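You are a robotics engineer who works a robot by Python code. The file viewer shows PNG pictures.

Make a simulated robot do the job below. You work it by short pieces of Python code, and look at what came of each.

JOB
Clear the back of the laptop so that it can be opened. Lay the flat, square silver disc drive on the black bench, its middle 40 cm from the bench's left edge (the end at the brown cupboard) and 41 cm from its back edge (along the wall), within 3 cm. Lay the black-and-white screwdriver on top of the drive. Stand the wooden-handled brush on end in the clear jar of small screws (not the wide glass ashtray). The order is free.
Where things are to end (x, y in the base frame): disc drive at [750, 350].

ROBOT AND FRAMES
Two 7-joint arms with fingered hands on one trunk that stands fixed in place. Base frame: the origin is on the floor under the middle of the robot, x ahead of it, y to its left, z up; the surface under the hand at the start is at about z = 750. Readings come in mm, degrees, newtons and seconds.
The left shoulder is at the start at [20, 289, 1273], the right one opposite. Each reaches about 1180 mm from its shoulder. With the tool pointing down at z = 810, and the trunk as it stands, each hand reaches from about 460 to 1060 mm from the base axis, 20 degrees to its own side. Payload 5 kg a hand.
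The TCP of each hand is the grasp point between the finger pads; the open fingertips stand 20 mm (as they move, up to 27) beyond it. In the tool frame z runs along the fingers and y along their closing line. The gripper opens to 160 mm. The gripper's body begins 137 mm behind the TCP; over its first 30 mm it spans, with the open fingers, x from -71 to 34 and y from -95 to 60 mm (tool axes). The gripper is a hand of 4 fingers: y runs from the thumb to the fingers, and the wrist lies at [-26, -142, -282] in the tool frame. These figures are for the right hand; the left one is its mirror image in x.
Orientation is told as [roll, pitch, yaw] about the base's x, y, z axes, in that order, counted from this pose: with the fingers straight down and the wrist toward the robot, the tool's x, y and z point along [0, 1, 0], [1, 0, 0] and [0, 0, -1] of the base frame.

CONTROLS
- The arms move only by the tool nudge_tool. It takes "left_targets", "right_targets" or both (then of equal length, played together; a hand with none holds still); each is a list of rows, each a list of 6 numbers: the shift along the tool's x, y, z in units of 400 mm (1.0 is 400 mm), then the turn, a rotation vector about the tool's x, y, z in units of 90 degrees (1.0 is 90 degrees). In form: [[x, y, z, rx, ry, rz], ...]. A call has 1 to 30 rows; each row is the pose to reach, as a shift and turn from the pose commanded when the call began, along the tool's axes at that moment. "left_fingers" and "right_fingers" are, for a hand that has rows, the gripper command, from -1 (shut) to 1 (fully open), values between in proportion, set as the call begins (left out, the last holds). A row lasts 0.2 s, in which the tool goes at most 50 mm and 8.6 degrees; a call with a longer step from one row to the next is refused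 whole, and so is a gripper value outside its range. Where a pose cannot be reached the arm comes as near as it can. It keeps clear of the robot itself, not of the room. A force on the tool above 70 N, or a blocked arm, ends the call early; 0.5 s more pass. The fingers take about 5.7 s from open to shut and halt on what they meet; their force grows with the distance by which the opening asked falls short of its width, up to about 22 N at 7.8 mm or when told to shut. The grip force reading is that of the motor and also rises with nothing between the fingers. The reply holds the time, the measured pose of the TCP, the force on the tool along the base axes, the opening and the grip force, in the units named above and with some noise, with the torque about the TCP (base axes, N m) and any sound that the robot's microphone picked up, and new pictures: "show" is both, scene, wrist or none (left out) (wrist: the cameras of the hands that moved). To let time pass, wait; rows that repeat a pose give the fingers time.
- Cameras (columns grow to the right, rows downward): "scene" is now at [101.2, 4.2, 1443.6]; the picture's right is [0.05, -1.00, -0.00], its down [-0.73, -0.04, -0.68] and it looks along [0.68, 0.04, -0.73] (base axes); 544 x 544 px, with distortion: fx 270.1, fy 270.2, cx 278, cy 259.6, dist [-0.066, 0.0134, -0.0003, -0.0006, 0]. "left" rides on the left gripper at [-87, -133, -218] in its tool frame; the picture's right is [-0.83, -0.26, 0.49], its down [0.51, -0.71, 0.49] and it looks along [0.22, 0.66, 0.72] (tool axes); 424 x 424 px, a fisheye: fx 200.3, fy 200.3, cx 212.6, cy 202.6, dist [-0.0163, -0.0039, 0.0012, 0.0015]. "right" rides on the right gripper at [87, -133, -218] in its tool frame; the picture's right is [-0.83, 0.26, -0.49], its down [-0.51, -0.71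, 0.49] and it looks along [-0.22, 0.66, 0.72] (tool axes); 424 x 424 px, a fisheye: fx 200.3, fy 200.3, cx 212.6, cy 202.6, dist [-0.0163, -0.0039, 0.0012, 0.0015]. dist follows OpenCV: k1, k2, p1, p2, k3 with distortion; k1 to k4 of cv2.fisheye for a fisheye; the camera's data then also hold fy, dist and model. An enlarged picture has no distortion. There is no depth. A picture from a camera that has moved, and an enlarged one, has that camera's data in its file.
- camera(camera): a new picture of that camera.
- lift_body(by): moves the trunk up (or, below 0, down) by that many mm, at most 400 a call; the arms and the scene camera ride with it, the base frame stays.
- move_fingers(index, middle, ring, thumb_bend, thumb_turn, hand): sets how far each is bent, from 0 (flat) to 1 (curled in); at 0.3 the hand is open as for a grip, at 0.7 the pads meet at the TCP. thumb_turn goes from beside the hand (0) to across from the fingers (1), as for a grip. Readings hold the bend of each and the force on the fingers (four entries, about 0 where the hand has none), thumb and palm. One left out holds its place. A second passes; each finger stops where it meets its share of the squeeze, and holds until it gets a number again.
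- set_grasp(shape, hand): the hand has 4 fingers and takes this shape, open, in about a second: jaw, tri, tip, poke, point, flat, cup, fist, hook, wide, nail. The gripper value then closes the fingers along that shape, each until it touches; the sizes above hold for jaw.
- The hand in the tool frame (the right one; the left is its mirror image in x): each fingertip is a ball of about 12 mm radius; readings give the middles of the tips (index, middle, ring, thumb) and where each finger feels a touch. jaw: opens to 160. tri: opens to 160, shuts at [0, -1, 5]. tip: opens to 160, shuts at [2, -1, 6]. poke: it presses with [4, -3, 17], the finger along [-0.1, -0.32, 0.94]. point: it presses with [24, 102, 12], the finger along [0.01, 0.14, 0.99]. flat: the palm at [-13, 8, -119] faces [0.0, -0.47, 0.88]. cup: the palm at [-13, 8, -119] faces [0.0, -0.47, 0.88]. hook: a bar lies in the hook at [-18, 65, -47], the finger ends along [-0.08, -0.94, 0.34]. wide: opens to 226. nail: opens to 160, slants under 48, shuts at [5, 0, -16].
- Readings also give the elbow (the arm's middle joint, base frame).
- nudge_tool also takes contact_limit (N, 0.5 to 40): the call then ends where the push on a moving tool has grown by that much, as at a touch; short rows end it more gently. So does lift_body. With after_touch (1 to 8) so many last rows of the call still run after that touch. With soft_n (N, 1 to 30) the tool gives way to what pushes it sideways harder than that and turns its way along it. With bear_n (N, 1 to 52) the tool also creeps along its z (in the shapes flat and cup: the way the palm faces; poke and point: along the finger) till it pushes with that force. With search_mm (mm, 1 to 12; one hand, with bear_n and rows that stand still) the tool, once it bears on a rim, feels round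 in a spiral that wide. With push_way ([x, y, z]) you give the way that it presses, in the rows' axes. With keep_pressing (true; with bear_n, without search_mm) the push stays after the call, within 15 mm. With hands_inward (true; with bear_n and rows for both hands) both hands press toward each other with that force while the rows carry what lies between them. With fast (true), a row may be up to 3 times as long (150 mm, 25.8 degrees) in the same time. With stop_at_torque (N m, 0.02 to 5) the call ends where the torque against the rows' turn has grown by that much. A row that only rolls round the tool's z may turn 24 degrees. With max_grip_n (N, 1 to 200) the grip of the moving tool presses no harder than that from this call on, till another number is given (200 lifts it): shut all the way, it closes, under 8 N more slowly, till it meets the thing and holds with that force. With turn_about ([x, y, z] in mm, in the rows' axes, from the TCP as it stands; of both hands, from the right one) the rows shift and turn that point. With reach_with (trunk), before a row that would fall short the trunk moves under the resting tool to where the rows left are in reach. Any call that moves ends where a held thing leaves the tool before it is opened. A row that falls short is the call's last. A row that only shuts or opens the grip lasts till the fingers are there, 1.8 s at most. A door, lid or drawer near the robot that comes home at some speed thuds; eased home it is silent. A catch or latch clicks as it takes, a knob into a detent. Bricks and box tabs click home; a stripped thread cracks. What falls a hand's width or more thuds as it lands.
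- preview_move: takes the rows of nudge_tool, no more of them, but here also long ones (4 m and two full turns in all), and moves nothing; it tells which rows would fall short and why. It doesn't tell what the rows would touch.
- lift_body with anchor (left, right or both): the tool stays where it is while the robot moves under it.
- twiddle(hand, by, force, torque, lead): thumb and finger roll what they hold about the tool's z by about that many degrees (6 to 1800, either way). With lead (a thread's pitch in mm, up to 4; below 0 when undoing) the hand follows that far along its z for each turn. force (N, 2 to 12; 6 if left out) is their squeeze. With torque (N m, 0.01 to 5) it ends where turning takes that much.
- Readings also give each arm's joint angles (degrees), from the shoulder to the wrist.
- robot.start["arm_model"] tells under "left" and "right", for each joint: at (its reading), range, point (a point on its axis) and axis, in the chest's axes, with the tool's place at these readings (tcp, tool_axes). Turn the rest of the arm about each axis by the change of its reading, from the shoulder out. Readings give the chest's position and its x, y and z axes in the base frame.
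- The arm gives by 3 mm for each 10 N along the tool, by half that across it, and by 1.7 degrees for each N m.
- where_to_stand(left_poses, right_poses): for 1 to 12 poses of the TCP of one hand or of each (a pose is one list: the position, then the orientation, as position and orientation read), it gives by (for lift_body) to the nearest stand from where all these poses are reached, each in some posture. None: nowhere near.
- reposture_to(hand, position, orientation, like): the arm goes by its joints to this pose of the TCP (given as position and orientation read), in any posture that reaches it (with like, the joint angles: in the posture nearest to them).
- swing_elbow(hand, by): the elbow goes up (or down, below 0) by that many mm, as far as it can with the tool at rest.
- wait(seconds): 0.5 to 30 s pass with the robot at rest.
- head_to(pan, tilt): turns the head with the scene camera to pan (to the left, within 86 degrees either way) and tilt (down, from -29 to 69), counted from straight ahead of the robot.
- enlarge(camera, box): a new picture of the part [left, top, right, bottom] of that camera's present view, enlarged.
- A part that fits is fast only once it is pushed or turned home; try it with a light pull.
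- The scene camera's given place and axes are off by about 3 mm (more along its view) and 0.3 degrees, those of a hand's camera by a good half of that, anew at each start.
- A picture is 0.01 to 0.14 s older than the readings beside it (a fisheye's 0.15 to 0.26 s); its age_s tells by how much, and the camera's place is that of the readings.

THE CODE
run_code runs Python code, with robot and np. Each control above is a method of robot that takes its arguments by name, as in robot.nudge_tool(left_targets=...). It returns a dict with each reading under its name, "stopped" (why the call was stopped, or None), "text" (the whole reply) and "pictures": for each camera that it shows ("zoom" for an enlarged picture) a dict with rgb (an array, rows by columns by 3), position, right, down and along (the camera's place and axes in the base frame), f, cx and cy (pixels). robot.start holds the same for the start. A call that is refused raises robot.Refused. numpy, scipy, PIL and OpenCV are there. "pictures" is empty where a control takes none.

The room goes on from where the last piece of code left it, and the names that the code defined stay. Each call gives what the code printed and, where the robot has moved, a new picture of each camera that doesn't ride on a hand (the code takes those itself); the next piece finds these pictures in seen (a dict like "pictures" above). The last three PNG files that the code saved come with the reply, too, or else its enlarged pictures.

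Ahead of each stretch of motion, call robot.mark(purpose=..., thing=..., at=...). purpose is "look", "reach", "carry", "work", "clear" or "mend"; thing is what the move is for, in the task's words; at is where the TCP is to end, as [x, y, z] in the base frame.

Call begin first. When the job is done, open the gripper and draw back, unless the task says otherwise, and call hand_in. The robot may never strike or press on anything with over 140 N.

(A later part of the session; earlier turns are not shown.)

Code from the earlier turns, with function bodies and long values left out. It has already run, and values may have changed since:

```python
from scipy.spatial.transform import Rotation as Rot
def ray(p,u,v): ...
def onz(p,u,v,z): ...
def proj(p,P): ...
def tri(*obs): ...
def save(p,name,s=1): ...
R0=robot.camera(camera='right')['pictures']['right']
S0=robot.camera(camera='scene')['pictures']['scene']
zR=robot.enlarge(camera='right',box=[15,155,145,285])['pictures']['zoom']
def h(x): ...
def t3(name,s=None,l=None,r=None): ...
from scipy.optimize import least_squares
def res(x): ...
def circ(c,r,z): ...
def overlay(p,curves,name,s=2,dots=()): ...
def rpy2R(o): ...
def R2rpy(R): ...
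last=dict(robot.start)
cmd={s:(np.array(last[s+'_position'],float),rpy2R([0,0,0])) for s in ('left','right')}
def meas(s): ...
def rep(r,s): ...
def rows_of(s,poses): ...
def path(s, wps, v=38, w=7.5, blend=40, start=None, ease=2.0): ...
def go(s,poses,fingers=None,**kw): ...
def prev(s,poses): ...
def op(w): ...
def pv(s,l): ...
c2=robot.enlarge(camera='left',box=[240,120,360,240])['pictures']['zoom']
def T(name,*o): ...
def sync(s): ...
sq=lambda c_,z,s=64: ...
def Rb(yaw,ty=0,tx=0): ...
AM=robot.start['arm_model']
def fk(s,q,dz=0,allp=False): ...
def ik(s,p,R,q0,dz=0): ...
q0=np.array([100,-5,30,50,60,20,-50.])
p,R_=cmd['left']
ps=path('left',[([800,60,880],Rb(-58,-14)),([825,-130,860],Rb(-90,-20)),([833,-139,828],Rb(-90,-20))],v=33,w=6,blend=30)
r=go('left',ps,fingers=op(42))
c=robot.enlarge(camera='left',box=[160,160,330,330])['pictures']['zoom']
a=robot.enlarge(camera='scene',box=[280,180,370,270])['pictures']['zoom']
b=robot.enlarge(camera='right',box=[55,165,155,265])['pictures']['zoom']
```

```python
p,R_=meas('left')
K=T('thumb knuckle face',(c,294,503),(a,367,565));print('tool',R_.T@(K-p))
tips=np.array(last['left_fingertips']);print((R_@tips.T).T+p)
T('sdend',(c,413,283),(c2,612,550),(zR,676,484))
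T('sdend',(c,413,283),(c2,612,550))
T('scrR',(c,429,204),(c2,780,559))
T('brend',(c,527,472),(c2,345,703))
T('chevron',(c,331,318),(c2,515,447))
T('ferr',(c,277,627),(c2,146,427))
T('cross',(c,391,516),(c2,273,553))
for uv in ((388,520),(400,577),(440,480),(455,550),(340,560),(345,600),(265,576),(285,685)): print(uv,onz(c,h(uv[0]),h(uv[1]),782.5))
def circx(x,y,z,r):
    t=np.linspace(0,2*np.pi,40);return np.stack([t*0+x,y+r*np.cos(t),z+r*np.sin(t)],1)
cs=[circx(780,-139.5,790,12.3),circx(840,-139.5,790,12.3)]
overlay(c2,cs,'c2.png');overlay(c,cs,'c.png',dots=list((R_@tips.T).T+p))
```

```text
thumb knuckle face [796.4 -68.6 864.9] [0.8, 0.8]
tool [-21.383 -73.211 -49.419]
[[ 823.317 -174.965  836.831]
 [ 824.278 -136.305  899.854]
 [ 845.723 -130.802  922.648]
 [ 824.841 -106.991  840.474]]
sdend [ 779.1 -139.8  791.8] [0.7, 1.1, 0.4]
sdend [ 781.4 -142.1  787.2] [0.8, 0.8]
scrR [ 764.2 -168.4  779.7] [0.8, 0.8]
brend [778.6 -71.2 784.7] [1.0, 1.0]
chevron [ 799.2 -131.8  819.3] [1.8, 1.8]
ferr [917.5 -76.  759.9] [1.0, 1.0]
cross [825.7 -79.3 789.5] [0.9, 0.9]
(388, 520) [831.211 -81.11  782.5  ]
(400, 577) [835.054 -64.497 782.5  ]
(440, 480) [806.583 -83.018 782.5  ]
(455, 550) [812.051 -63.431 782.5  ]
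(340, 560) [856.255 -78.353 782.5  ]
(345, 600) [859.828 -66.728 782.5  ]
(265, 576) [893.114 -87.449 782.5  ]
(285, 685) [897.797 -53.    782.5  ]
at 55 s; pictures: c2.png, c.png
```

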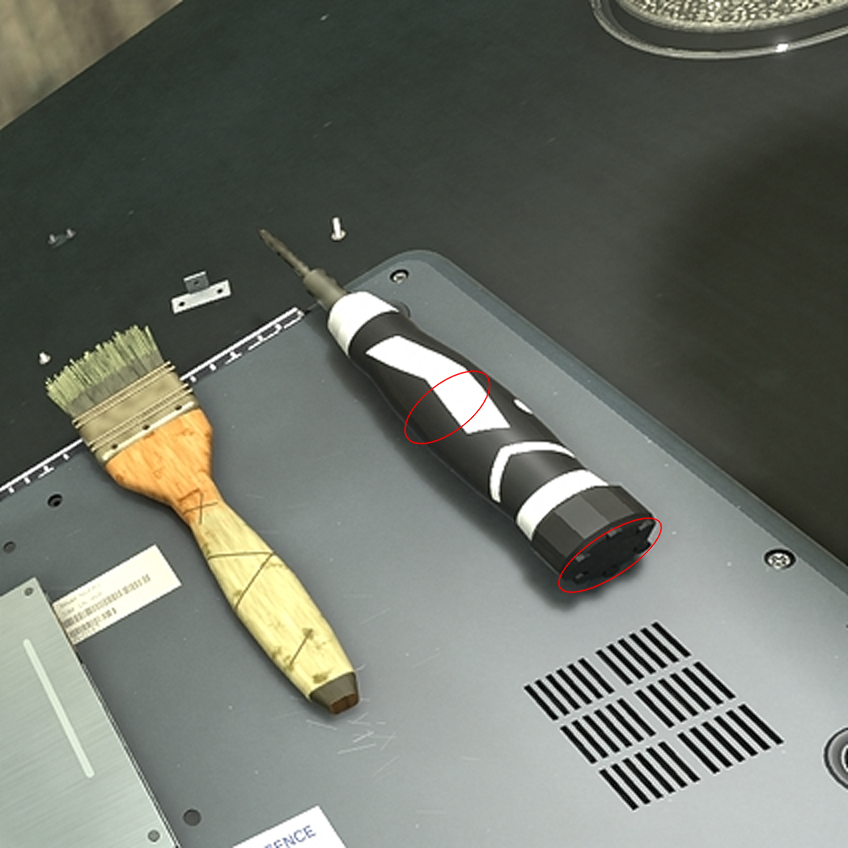

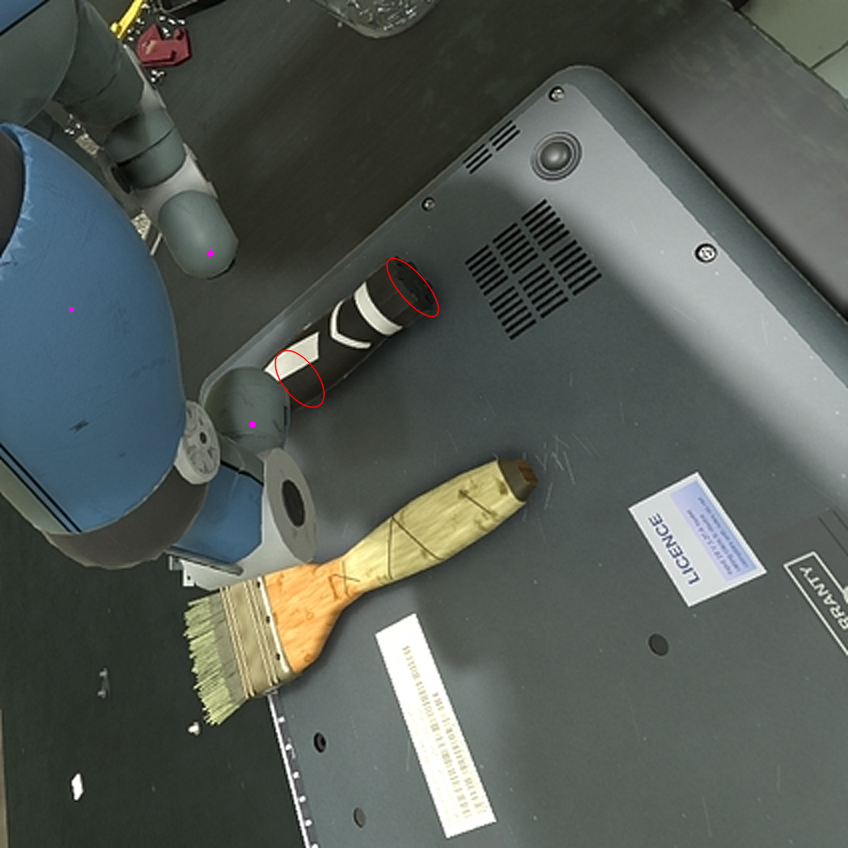

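```python
sync('left')
R_=Rb(-90,-20,-2)
r=go('left',path('left',[([846,-141,805],R_),([848,-141,787],R_)],v=14,blend=10,ease=1.5))
p,_=cmd['left'];e=np.r_[np.array([848,-141])-meas('left')[0][:2],0]
r=go('left',[(p+e*min(1,d/4)*0.7-[0,0,d],R_) for d in np.arange(2,15,1.5)],contact_limit=2)
p,R_=meas('left');print((R_@np.array(last['left_fingertips']).T).T+p)
c=robot.enlarge(camera='left',box=[160,160,330,330])['pictures']['zoom'];save(c,'c.png',2)
a=robot.enlarge(camera='scene',box=[280,190,370,280])['pictures']['zoom'];save(a,'a.png',2)
```

```text
t 56.4 stopped None
   position [848.3, -142.1, 788.0]
   orientation [19.9, -2.0, -90.0]
   contact_force [0.5, 0.2, 0.5]
   moment [0.01, 0.0, -0.04]
   grip_width 40.1
   finger_force 0.0
   finger forces [0.0, 0.1, 0.1, 0.0, 0.0, 0.0]
   fingertips [[-5.2, 33.3, -14.5], [17.0, -5.8, -73.2], [44.9, -11.5, -87.3], [-2.8, -34.7, -17.0]]
   joint angles [91.1, -6.5, 40.8, 43.4, -3.4, -27.1, -94.2]
   elbow [463.6, 212.8, 1255.7]
  * left joints allow a turn about the tool's z of [10.0, -130.0]
t 58.7 stopped stopped in row 9 (left hand): the force on the tool changed by as much as was asked; the commanded pose now lies on the row's line, as far along as the tool got
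   position [847.1, -142.0, 777.9]
   orientation [20.0, -2.0, -90.0]
   contact_force [0.5, -0.3, -0.1]
   moment [0.01, 0.02, 0.01]
   grip_width 40.1
   finger_force 0.0
   finger forces [0.0, 0.0, 0.0, 0.0, 0.0, 0.0]
   fingertips [[-5.2, 33.3, -14.5], [17.0, -5.8, -73.2], [44.9, -11.5, -87.3], [-2.8, -34.7, -17.0]]
   joint angles [90.1, -6.6, 40.9, 42.9, -3.6, -26.7, -94.7]
   elbow [462.9, 214.1, 1248.2]
  * left joints allow a turn about the tool's z of [10.0, -130.0]
  * stopped in row 9 (left hand) the force on the tool changed by as much as was asked; the commanded pose now lies on the row's line, as far along as the tool got
[[ 837.254 -174.866  790.902]
 [ 838.039 -133.6    852.252]
 [ 859.434 -127.108  874.831]
 [ 838.655 -106.797  791.697]]
at 59 s; pictures: scene, c.png, a.png
```

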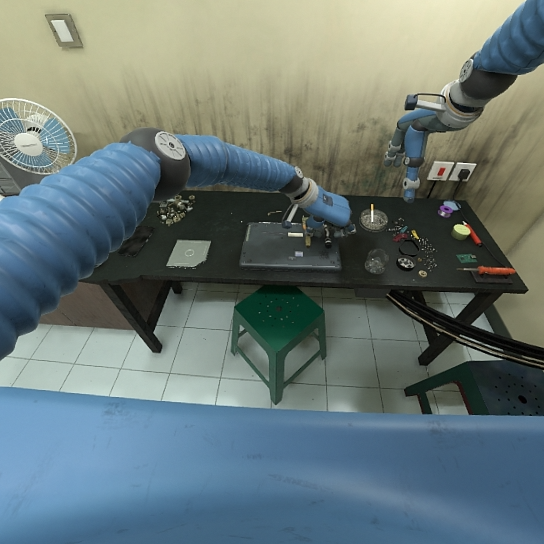

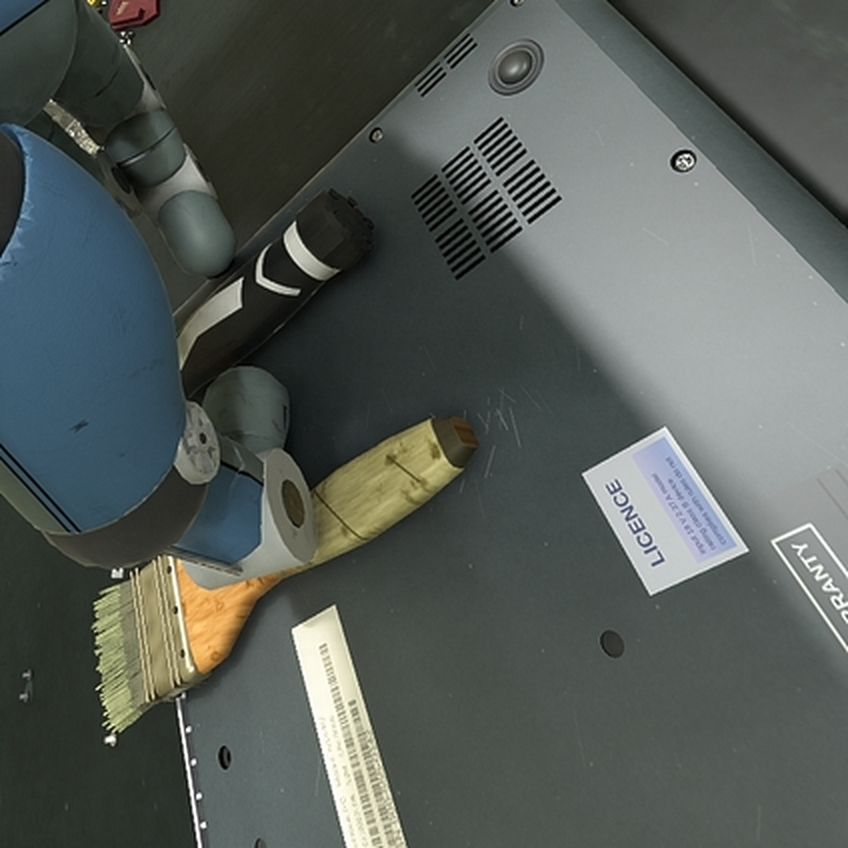

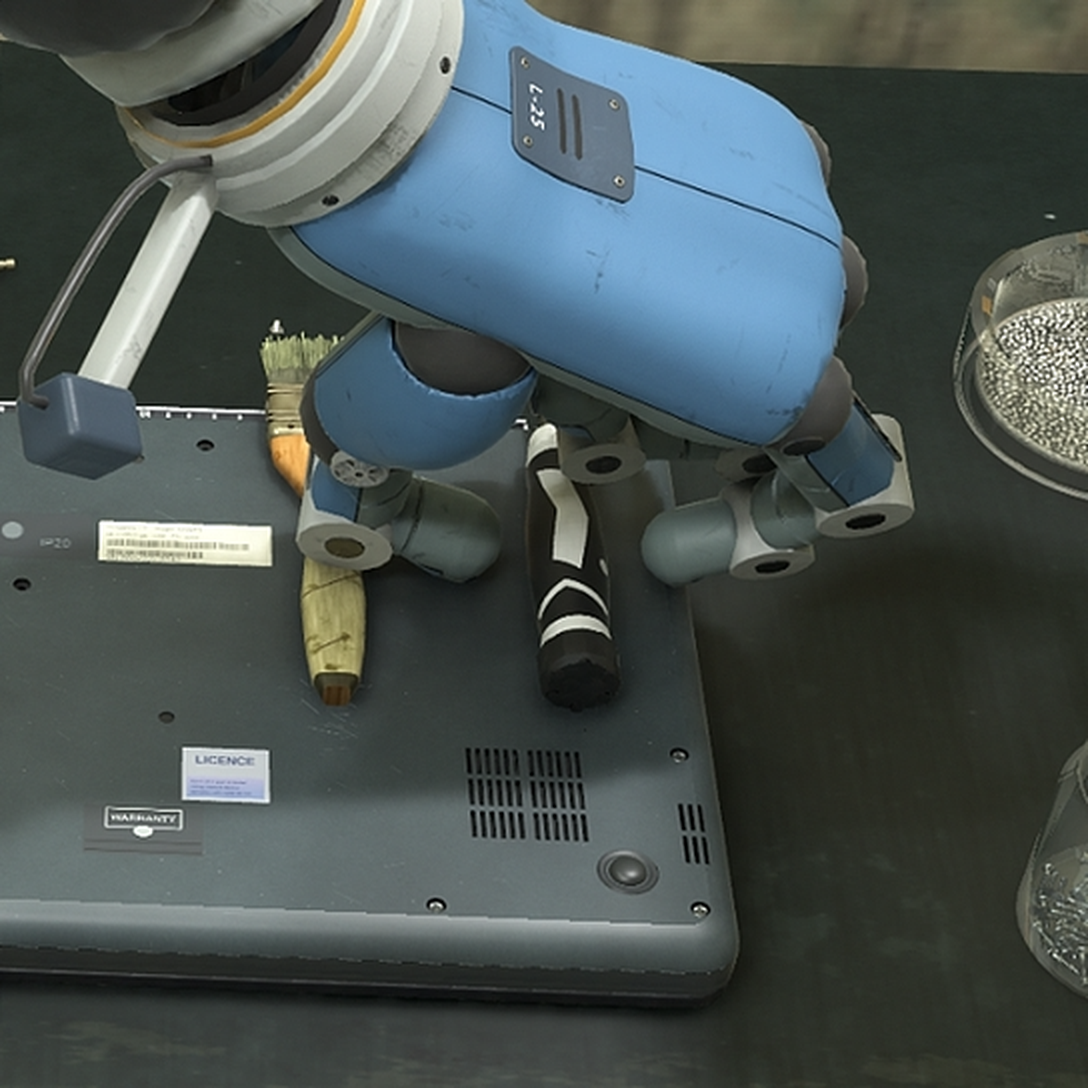

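```python
r=go('left',[cmd['left']]*2,bear_n=2.5)
r=go('left',[cmd['left']]*6,fingers=-1,bear_n=2.5,max_grip_n=10)
p,R_=meas('left');print((R_@np.array(last['left_fingertips']).T).T+p)
print([R_@np.array(t)+p for t in r.get('left_touch',[]) if t])
c=robot.enlarge(camera='left',box=[160,160,330,330])['pictures']['zoom'];save(c,'c.png',2)
a=robot.enlarge(camera='scene',box=[280,190,370,280])['pictures']['zoom'];save(a,'a.png',2)
```

```text
t 59.4 stopped None
   position [849.5, -141.7, 777.0]
   orientation [19.9, -2.0, -90.0]
   contact_force [-0.6, 0.9, 2.9]
   moment [0.06, 0.01, 0.01]
   grip_width 40.2
   finger_force 0.0
   finger forces [0.2, 0.0, 0.1, 0.0, 2.7, 0.1]
   fingertips [[-5.2, 33.3, -14.5], [17.0, -5.8, -73.2], [44.9, -11.5, -87.3], [-2.8, -34.7, -17.0]]
   joint angles [89.8, -6.7, 41.0, 42.3, -3.6, -27.1, -94.8]
   elbow [461.8, 214.8, 1245.1]
  * left_mean force [-0.35, -0.09, 0.74]
  * left_touch [None, None, None, [-11.9, -26.2, -3.9]]
  * right_mean force [-0.07, -0.81, 0.28]
  * left joints allow a turn about the tool's z of [10.0, -130.0]
t 61.8 stopped stopped in row 3 (left hand): the held thing left the tool; the commanded pose is now the measured one
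   position [847.5, -142.5, 778.4]
   orientation [20.0, -2.1, -90.0]
   contact_force [-0.2, -0.1, -0.2]
   moment [0.02, 0.01, -0.01]
   grip_width 24.4
   finger_force 9.5
   finger forces [3.1, 0.0, 0.0, 0.0, 3.1, 0.1]
   fingertips [[-5.6, 25.7, -16.1], [15.6, -7.3, -85.8], [44.6, -10.0, -97.9], [-2.6, -22.7, -18.0]]
   joint angles [89.9, -6.6, 41.0, 42.7, -3.6, -26.7, -94.8]
   elbow [462.6, 213.4, 1246.7]
  * left_mean force [0.76, -2.48, 1.49]
  * left_touch [[-4.9, 13.7, -16.0], None, None, [-4.8, -10.8, -18.1]]
  * right_mean force [-0.01, 0.39, -0.2]
  * left joints allow a turn about the tool's z of [10.0, -130.0]
  * stopped in row 3 (left hand) the held thing left the tool; the commanded pose is now the measured one
[[ 836.731 -167.699  792.547]
 [ 832.814 -132.055  864.036]
 [ 855.927 -128.577  885.212]
 [ 838.9   -119.228  793.583]]
[array([ 837.423, -155.701,  792.252]), array([ 836.799, -131.144,  793.361])]
at 62 s; pictures: scene, c.png, a.png
```

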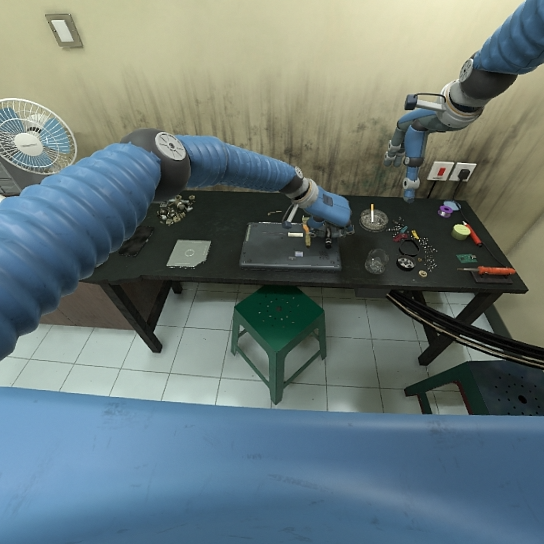

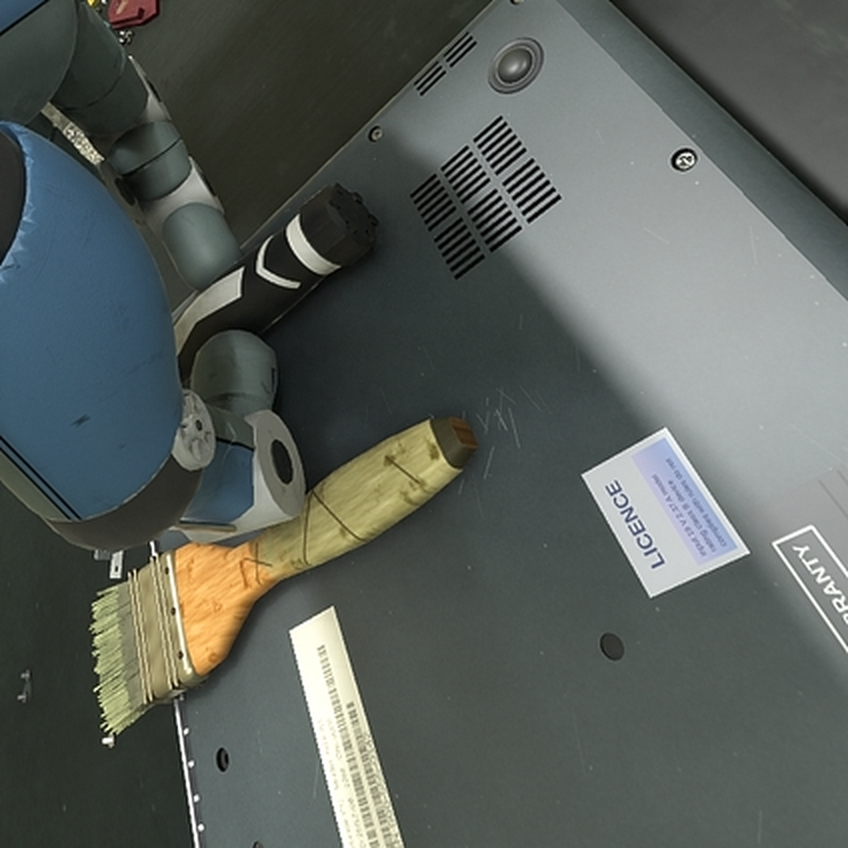

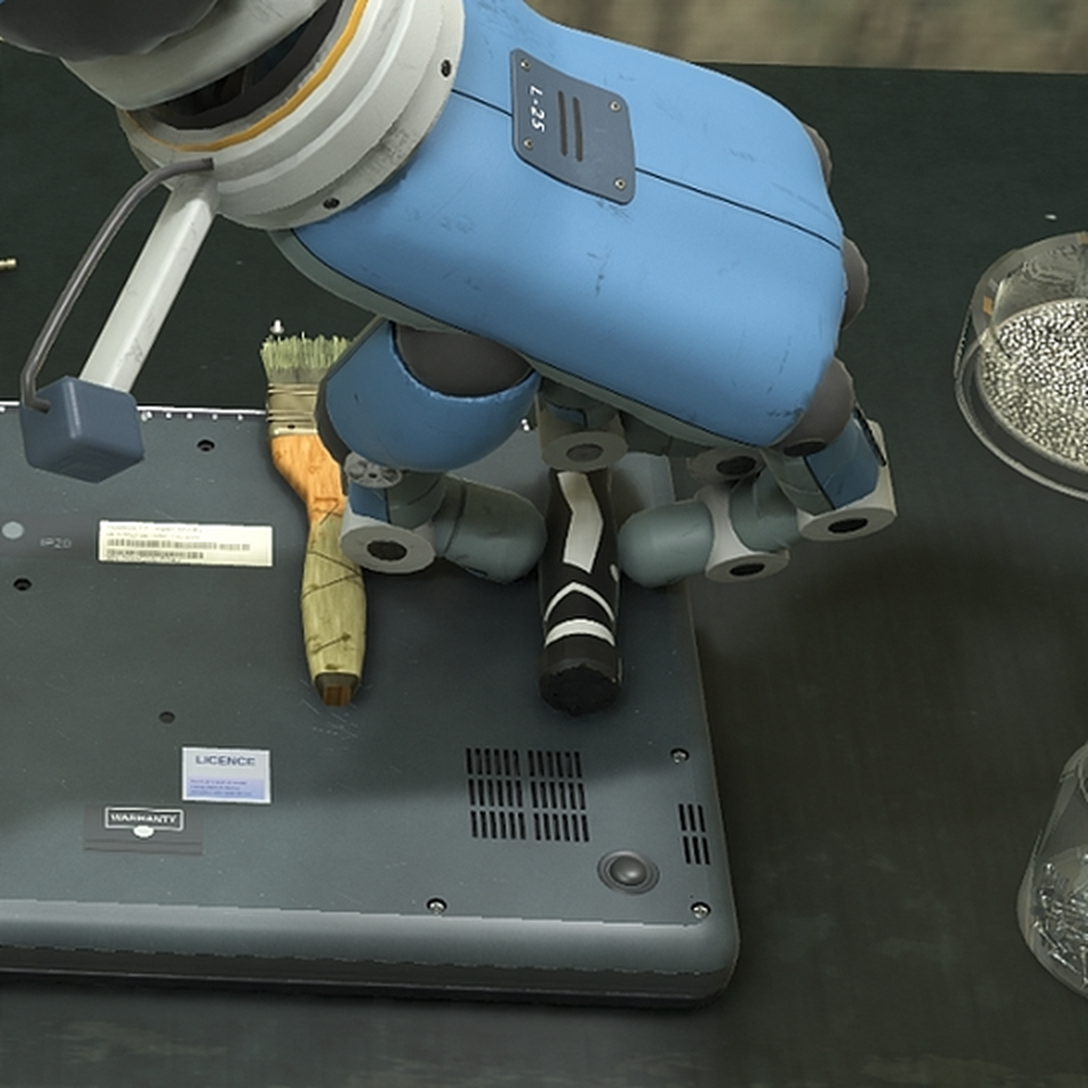

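```python
robot.mark(purpose='carry',thing='screwdriver',at=[752,355,762])
p,R_=cmd['left']
r=go('left',[(p+[0,0,d],R_) for d in (0,0,0.5,3,7,11)],fingers=-1,max_grip_n=14)
p,R_=meas('left');print((R_@np.array(last['left_fingertips']).T).T+p)
print([R_@np.array(t)+p for t in r.get('left_touch',[]) if t])
c=robot.enlarge(camera='left',box=[160,160,330,330])['pictures']['zoom'];save(c,'c.png',2)
a=robot.enlarge(camera='scene',box=[280,190,370,280])['pictures']['zoom'];save(a,'a.png',2)
```

```text
t 64.0 stopped None
   position [849.0, -142.1, 787.3]
   orientation [20.0, -2.1, -90.0]
   contact_force [-0.4, 0.3, -0.7]
   moment [-0.04, -0.04, 0.02]
   grip_width 21.5
   finger_force 6.2
   finger forces [3.5, 0.0, 0.1, 0.0, 3.5, 0.1]
   fingertips [[-5.4, 24.0, -15.0], [16.4, -3.4, -92.1], [44.8, -7.2, -103.3], [-2.6, -22.7, -18.0]]
   joint angles [91.1, -6.4, 40.9, 43.7, -3.6, -26.8, -94.3]
   elbow [462.8, 216.7, 1254.2]
  * left_touch [[-5.6, 14.2, -14.7], None, None, [-4.3, -10.3, -17.2]]
  * left joints allow a turn about the tool's z of [10.0, -140.0]
[[ 838.795 -165.635  800.42 ]
 [ 832.911 -135.325  879.268]
 [ 855.768 -130.786  899.353]
 [ 840.4   -118.828  802.483]]
[array([ 838.71 , -155.854,  799.711]), array([ 839.077, -131.269,  801.605])]
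at 64 s; pictures: scene, c.png, a.png
```

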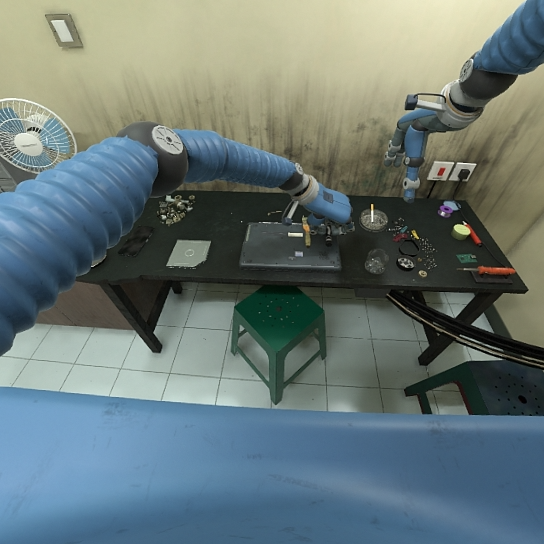

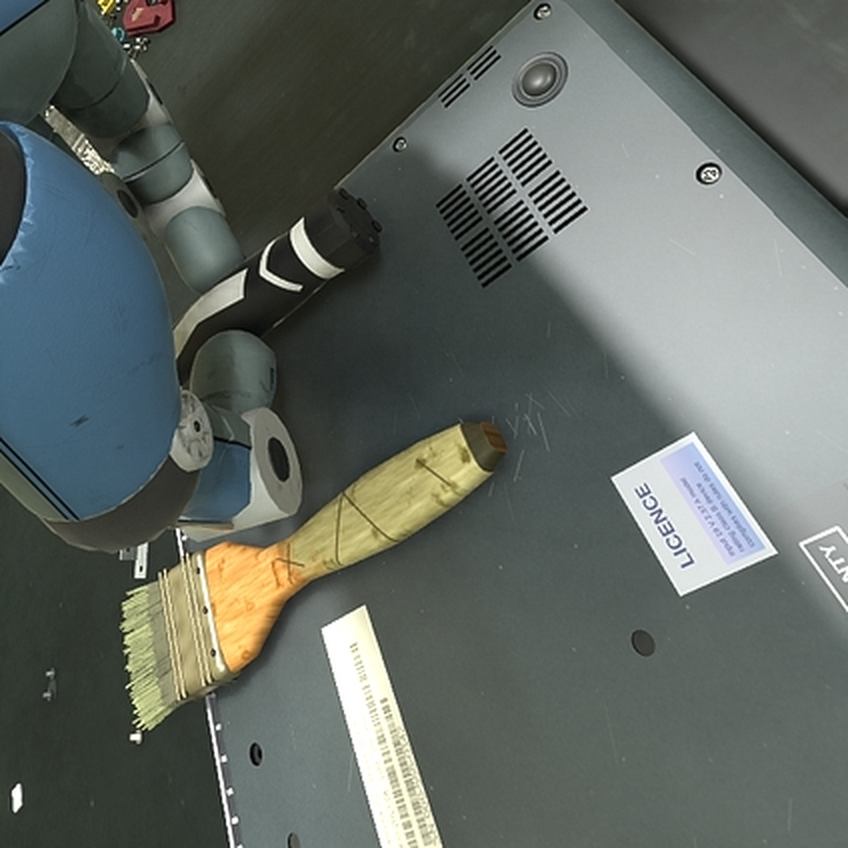

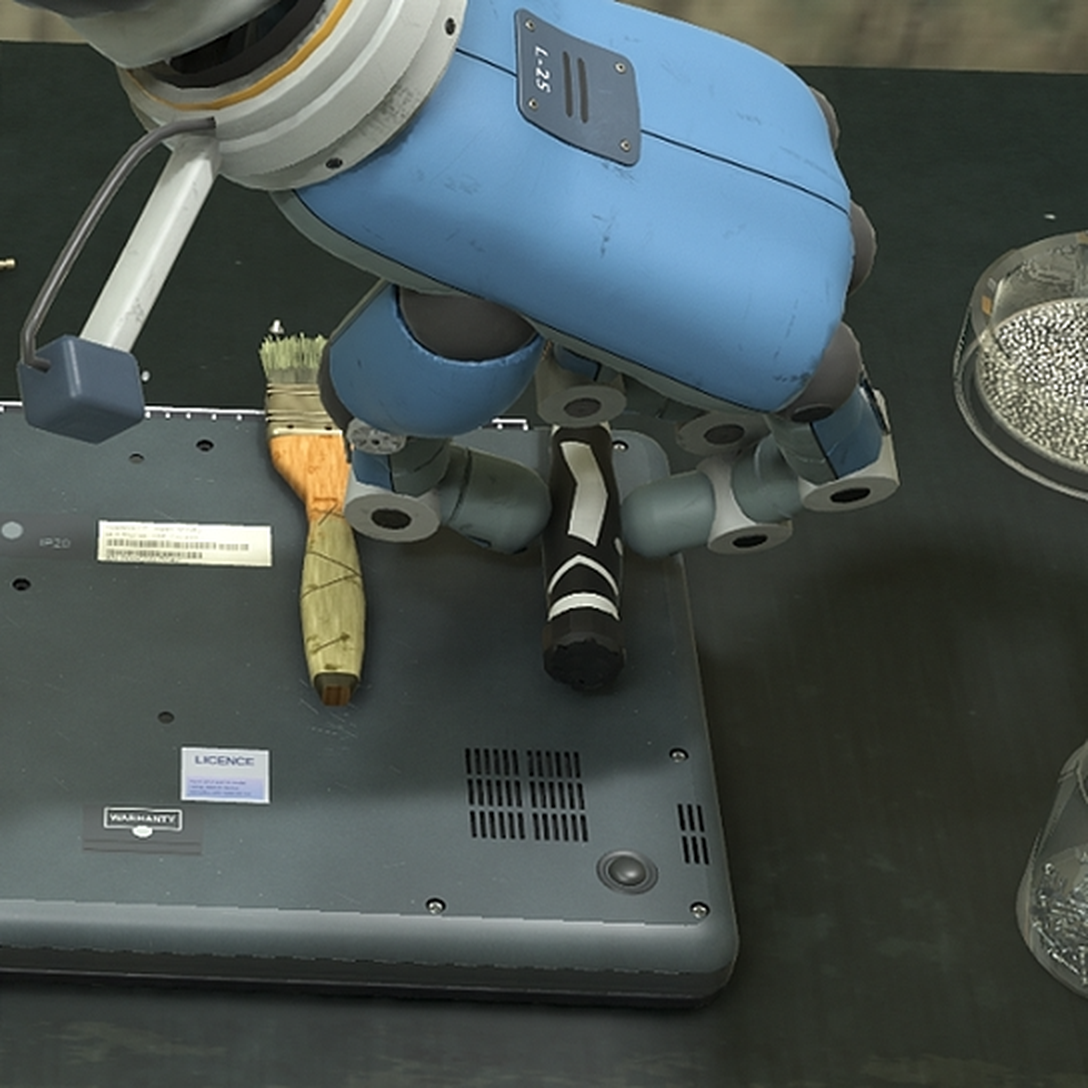

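```python
def Rz(a): return Rot.from_euler('z',a,degrees=True).as_matrix()
Rg=Rb(-90,-19,-2);off=np.array([-4,1,-16.5])
Rp=Rz(47)@Rg;Pp=np.array([747,345,775.])-Rp@off;print(Pp)
p,_=cmd['left']
ps=path('left',[(p+[-4,12,26],Rg),([790,170,812],Rz(28)@Rg),(Pp+[2,-12,32],Rp),(Pp+[0,0,11],Rp)],v=22,w=4,blend=20,ease=3)
prev('left',ps)
r=go('left',ps)
c=robot.enlarge(camera='left',box=[160,160,330,330])['pictures']['zoom'];save(c,'c.png',2)
a=robot.enlarge(camera='scene',box=[140,200,250,310])['pictures']['zoom']
overlay(a,[sq([750,350],760)],'a.png')
```

```text
[752.877 352.036 760.675]
28 every row is in reach
left fingertips at the last pose, as now bent (base frame): [[764.0, 330.0, 783.0], [738.0, 346.0, 862.0], [751.0, 367.0, 882.0], [730.0, 362.0, 785.0]]
t 70.8 stopped None
   position [753.0, 352.5, 770.4]
   orientation [19.1, -2.2, -42.8]
   contact_force [-0.3, -0.2, -1.3]
   moment [0.02, -0.03, 0.02]
   grip_width 19.8
   finger_force 6.9
   finger forces [4.8, 0.0, 0.0, 0.1, 4.9, 0.0]
   fingertips [[-5.4, 24.0, -15.0], [16.4, -3.4, -92.1], [44.8, -7.2, -103.3], [-2.8, -21.6, -16.2]]
   joint angles [110.2, 37.5, 24.0, 97.0, -0.2, 15.0, -85.5]
   elbow [372.6, 551.3, 1371.7]
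  * left_touch [[-4.2, 13.7, -15.0], None, None, [-4.8, -9.8, -16.2]]
  * left joints allow a turn about the tool's z of [170.0, -360.0]
at 71 s; pictures: scene, c.png, a.png
```

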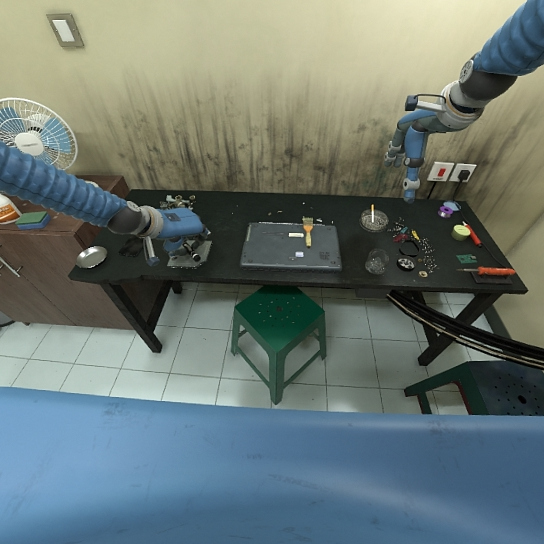

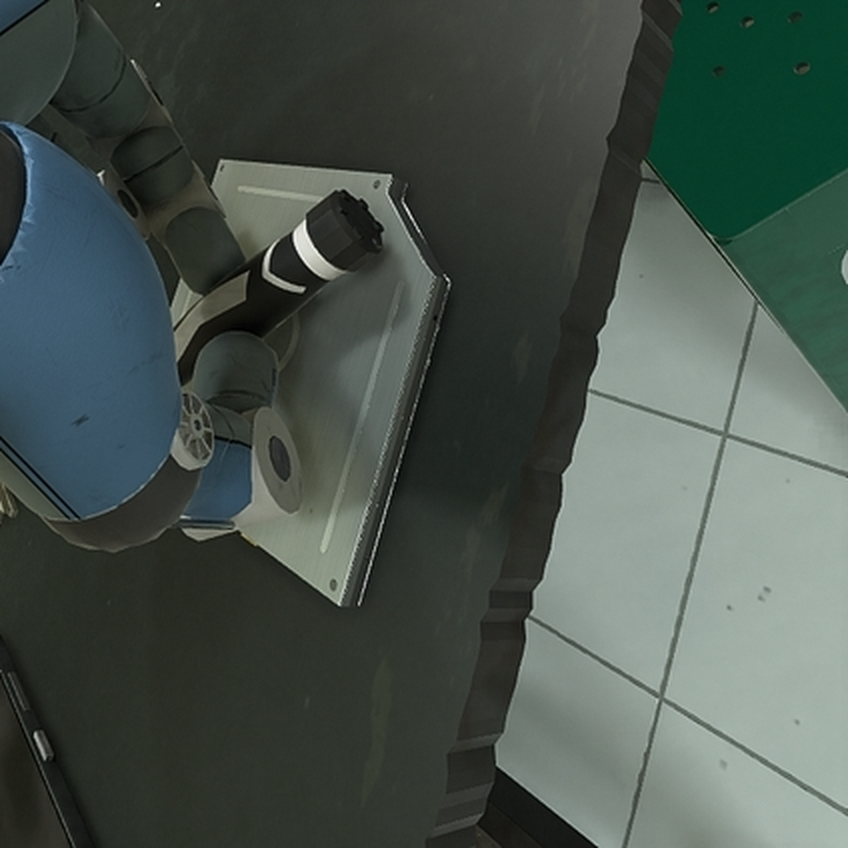

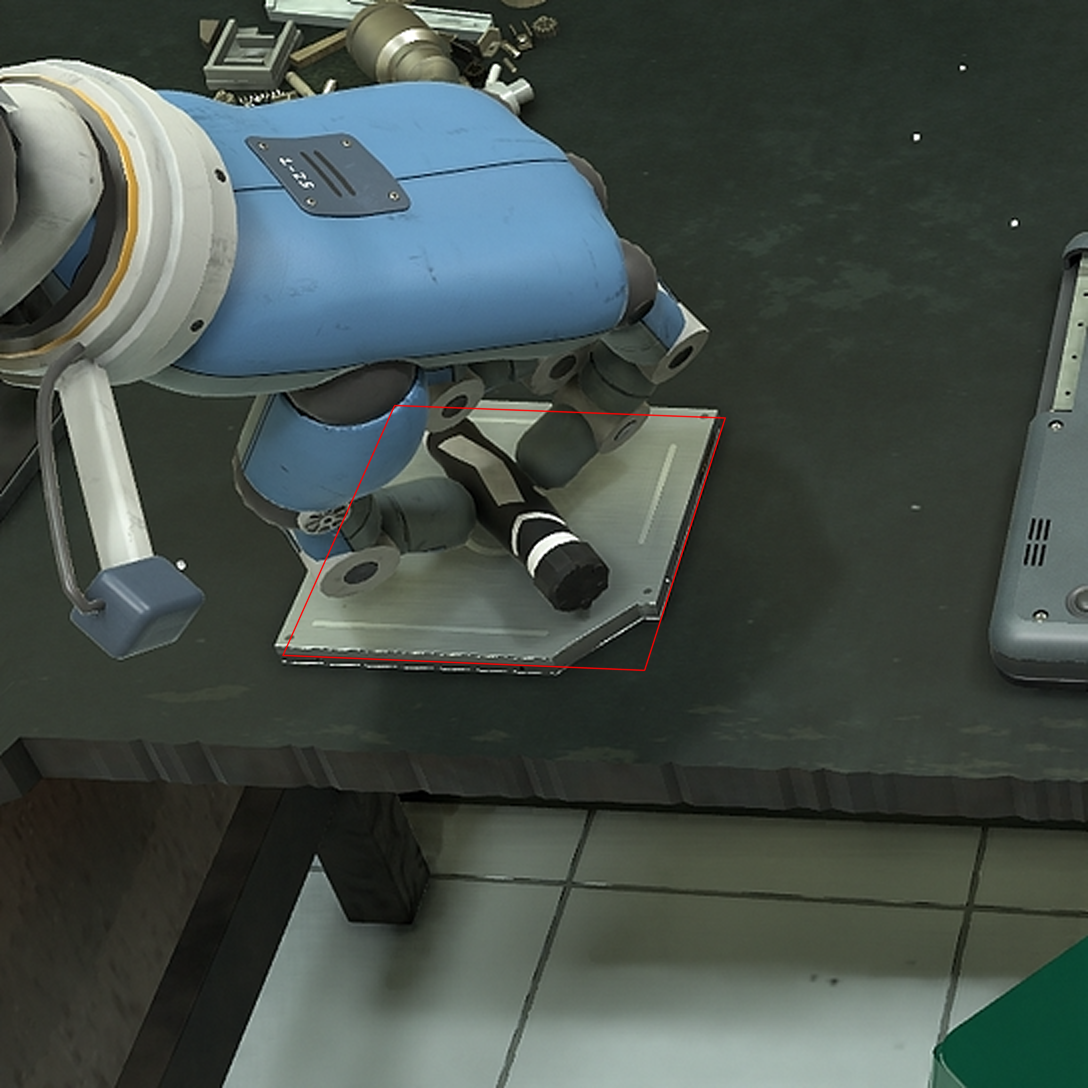

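```python
p,R_=cmd['left']
r=go('left',[(p-[0,0,d],R_) for d in (2.5,5,7,8.5,9.5,10.5,11.3,12,12.7)],contact_limit=2)
c=robot.enlarge(camera='left',box=[160,160,330,330])['pictures']['zoom'];save(c,'c.png',2)
```

```text
t 72.7 stopped stopped in row 7 (left hand): the force on the tool changed by as much as was asked; the commanded pose now lies on the row's line, as far along as the tool got
   position [752.9, 351.1, 761.2]
   orientation [19.1, -2.1, -42.9]
   contact_force [-1.0, 0.9, -0.2]
   moment [-0.01, -0.01, -0.04]
   grip_width 20.0
   finger_force 6.6
   finger forces [4.8, 0.0, 0.0, 0.0, 5.2, 0.0]
   fingertips [[-5.4, 24.0, -15.0], [16.4, -3.4, -92.1], [44.8, -7.2, -103.3], [-2.8, -21.6, -16.2]]
   joint angles [108.8, 37.5, 24.8, 96.4, -0.8, 15.2, -85.2]
   elbow [377.9, 549.1, 1363.4]
  * left_touch [[-5.6, 14.7, -14.1], None, None, [-4.5, -10.7, -16.1]]
  * left joints allow a turn about the tool's z of [170.0, -360.0]
  * stopped in row 7 (left hand) the force on the tool changed by as much as was asked; the commanded pose now lies on the row's line, as far along as the tool got
at 73 s; pictures: scene, c.png
```

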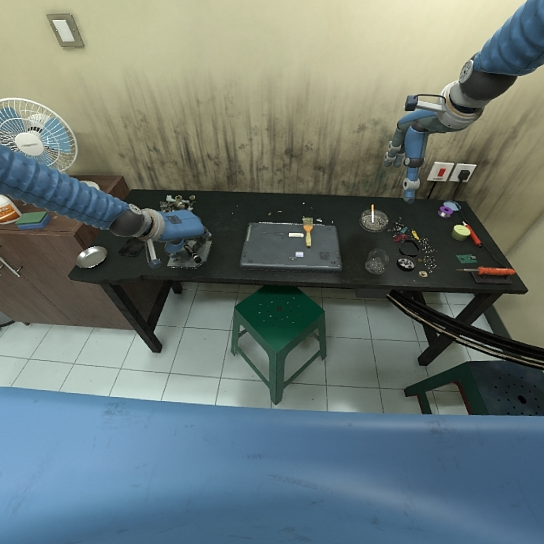

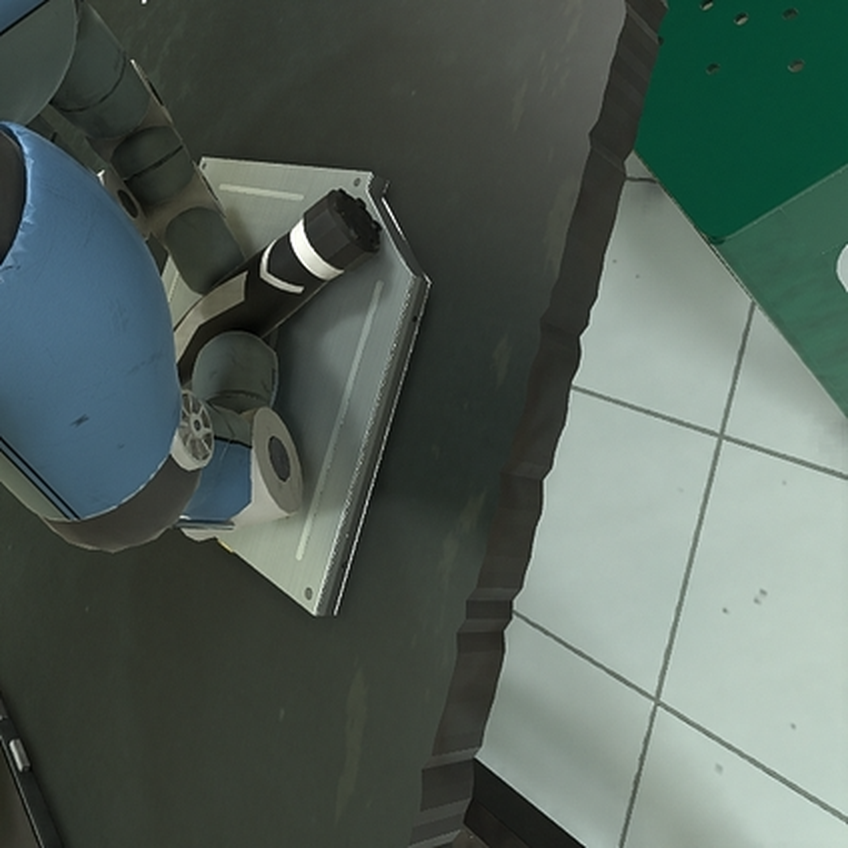

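```python
robot.mark(purpose='clear',thing='screwdriver',at=[680,370,960])
r=go('left',[cmd['left']]*3,fingers=op(40))
c=robot.enlarge(camera='left',box=[160,160,330,330])['pictures']['zoom'];save(c,'c.png',2)
a=robot.enlarge(camera='scene',box=[140,200,250,310])['pictures']['zoom'];save(a,'a.png',2)
```

```text
t 74.5 stopped None
   position [752.9, 351.1, 760.9]
   orientation [19.1, -2.1, -42.9]
   contact_force [0.8, -0.3, 0.2]
   moment [0.0, -0.03, -0.01]
   grip_width 40.0
   finger_force 0.0
   finger forces [0.1, 0.0, 0.0, 0.2, 0.0, 0.1]
   fingertips [[-4.0, 33.3, -14.6], [15.6, -6.1, -73.8], [44.9, -11.2, -87.3], [-2.7, -34.0, -18.8]]
   joint angles [108.8, 37.5, 24.7, 96.4, -0.8, 15.3, -85.2]
   elbow [377.9, 549.1, 1363.4]
  * left_mean force [0.03, -0.04, 0.41]
  * right_mean force [0.07, -0.06, 0.05]
  * left joints allow a turn about the tool's z of [170.0, -360.0]
at 74 s; pictures: scene, c.png, a.png
```

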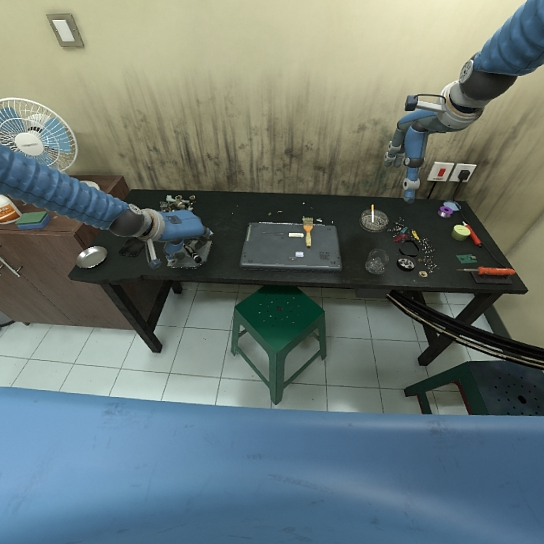

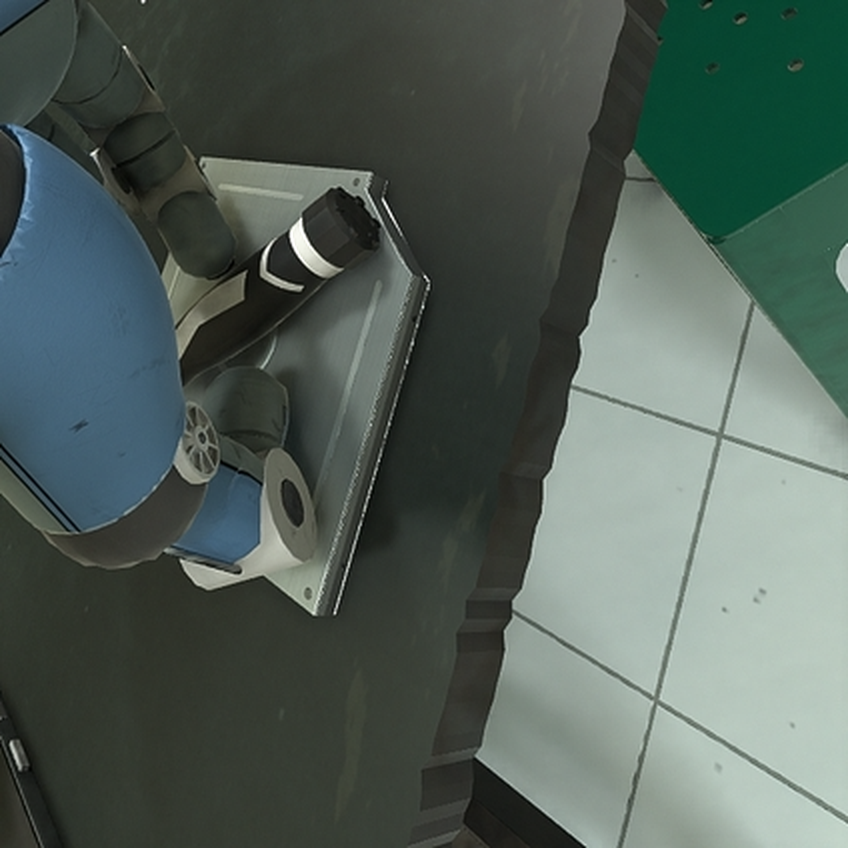

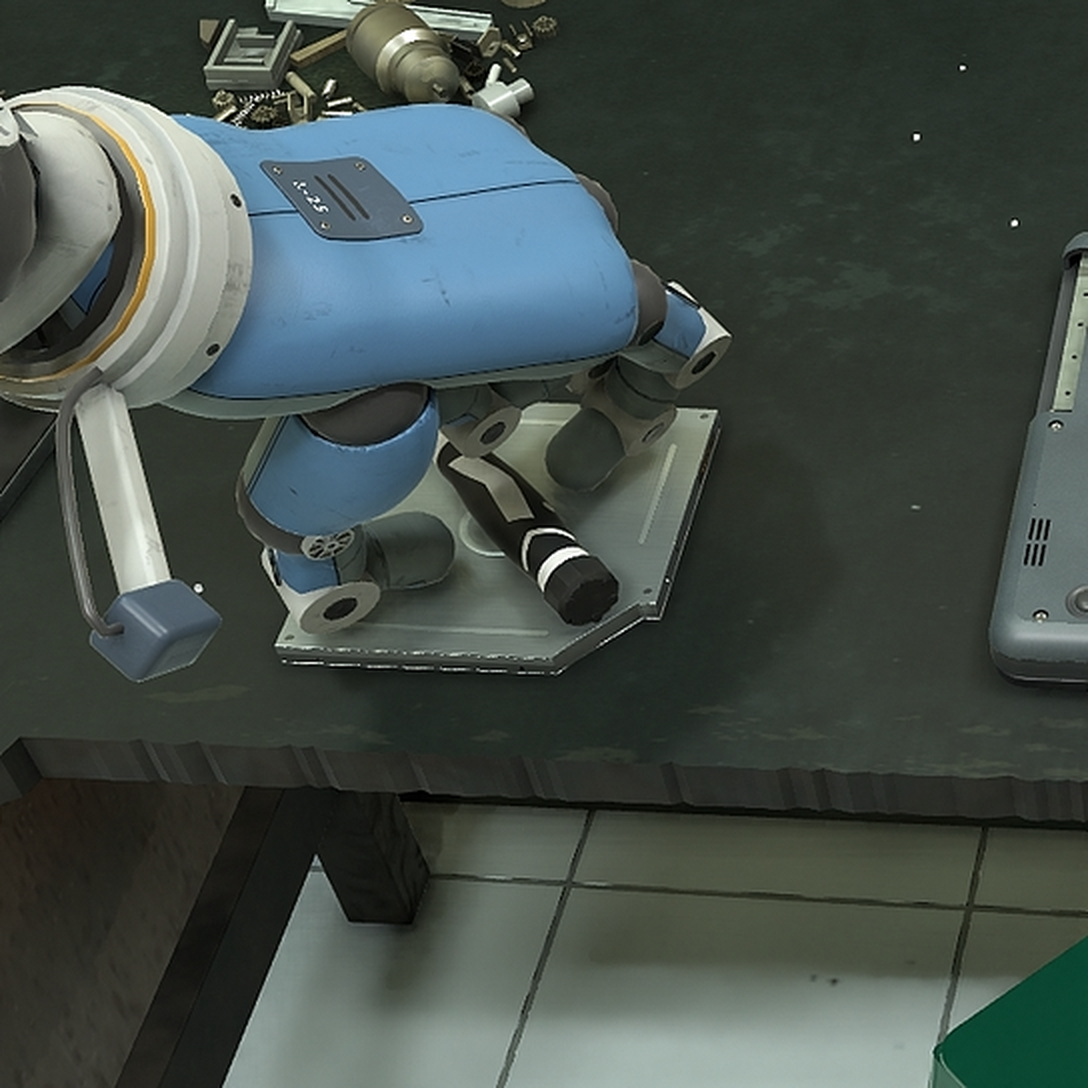

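```python
sync('left');p,R_=cmd['left']
ps=path('left',[(p+[-4,-4,60],R_),([670,310,960],[0,0,-25])],v=30,blend=25,ease=3)
r=go('left',ps,fingers=op(47))
sync('right')
a=robot.enlarge(camera='scene',box=[150,210,230,290])['pictures']['zoom'];overlay(a,[sq([750,350],760)],'a.png')
w1=robot.enlarge(camera='scene',box=[374,250,544,420])['pictures']['zoom']
beta=28
Rgb=Rb(90,-beta,2);offR=np.array([4,0,-16.])
def tcp(P,R): return (np.array(P,float)-R@offR,R)
Ry=lambda a:Rot.from_euler('y',a,degrees=True).as_matrix()
Rv=Rz(-80)@Ry(90)@Rgb
pv('right',[tcp([815,-75,880],Rgb),tcp([818,-70,792],Rgb),tcp([670,-70,782],Rgb),tcp([680,-100,860],Rz(-15)@Ry(25)@Rgb),tcp([700,-190,940],Rz(-45)@Ry(60)@Rgb),tcp([724,-296,960],Rv),tcp([724,-296,875],Rv)])
print(R2rpy(Rv))
# height of the black hoop at the bench's front right
for u,v in ((900,645),(1000,680),(1080,700)):
    print([(z,onz(S0,h(u),h(v),z).round(),(proj(R0,onz(S0,h(u),h(v),z))[0]*2).round()) for z in (600,700,800)])
```

```text
t 77.1 stopped None
   position [671.2, 310.6, 961.3]
   orientation [-0.4, -0.3, -25.0]
   contact_force [0.1, 0.7, 0.3]
   moment [-0.02, -0.08, -0.02]
   grip_width 48.4
   finger_force 0.0
   finger forces [0.0, 0.0, 0.0, 0.0, 0.1, 0.0]
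   fingertips [[-4.7, 36.2, -14.7], [15.6, -6.1, -73.8], [44.9, -11.2, -87.3], [-2.4, -37.0, -17.5]]
   joint angles [141.5, 28.0, 6.6, 112.6, 21.8, 1.2, -66.6]
   elbow [294.3, 496.9, 1561.1]
  * left joints allow a turn about the tool's z of [180.0, -360.0]
7 every row is in reach
right fingertips at the last pose, as now bent (base frame): [[810.0, -262.0, 874.0], [813.0, -274.0, 847.0], [817.0, -293.0, 824.0], [629.0, -294.0, 865.0]]
[62.  0.  8.]
[(600, array([ 611., -587.,  600.]), array([408., 719.])), (700, array([ 551., -517.,  700.]), array([387., 754.])), (800, array([ 490., -447.,  800.]), array([356., 802.]))]
[(600, array([ 547., -743.,  600.]), array([469., 759.])), (700, array([ 494., -654.,  700.]), array([453., 793.])), (800, array([ 441., -566.,  800.]), array([429., 838.]))]
[(600, array([ 513., -869.,  600.]), array([512., 776.])), (700, array([ 465., -765.,  700.]), array([500., 807.])), (800, array([ 416., -662.,  800.]), array([481., 851.]))]
at 77 s; pictures: scene, a.png
```

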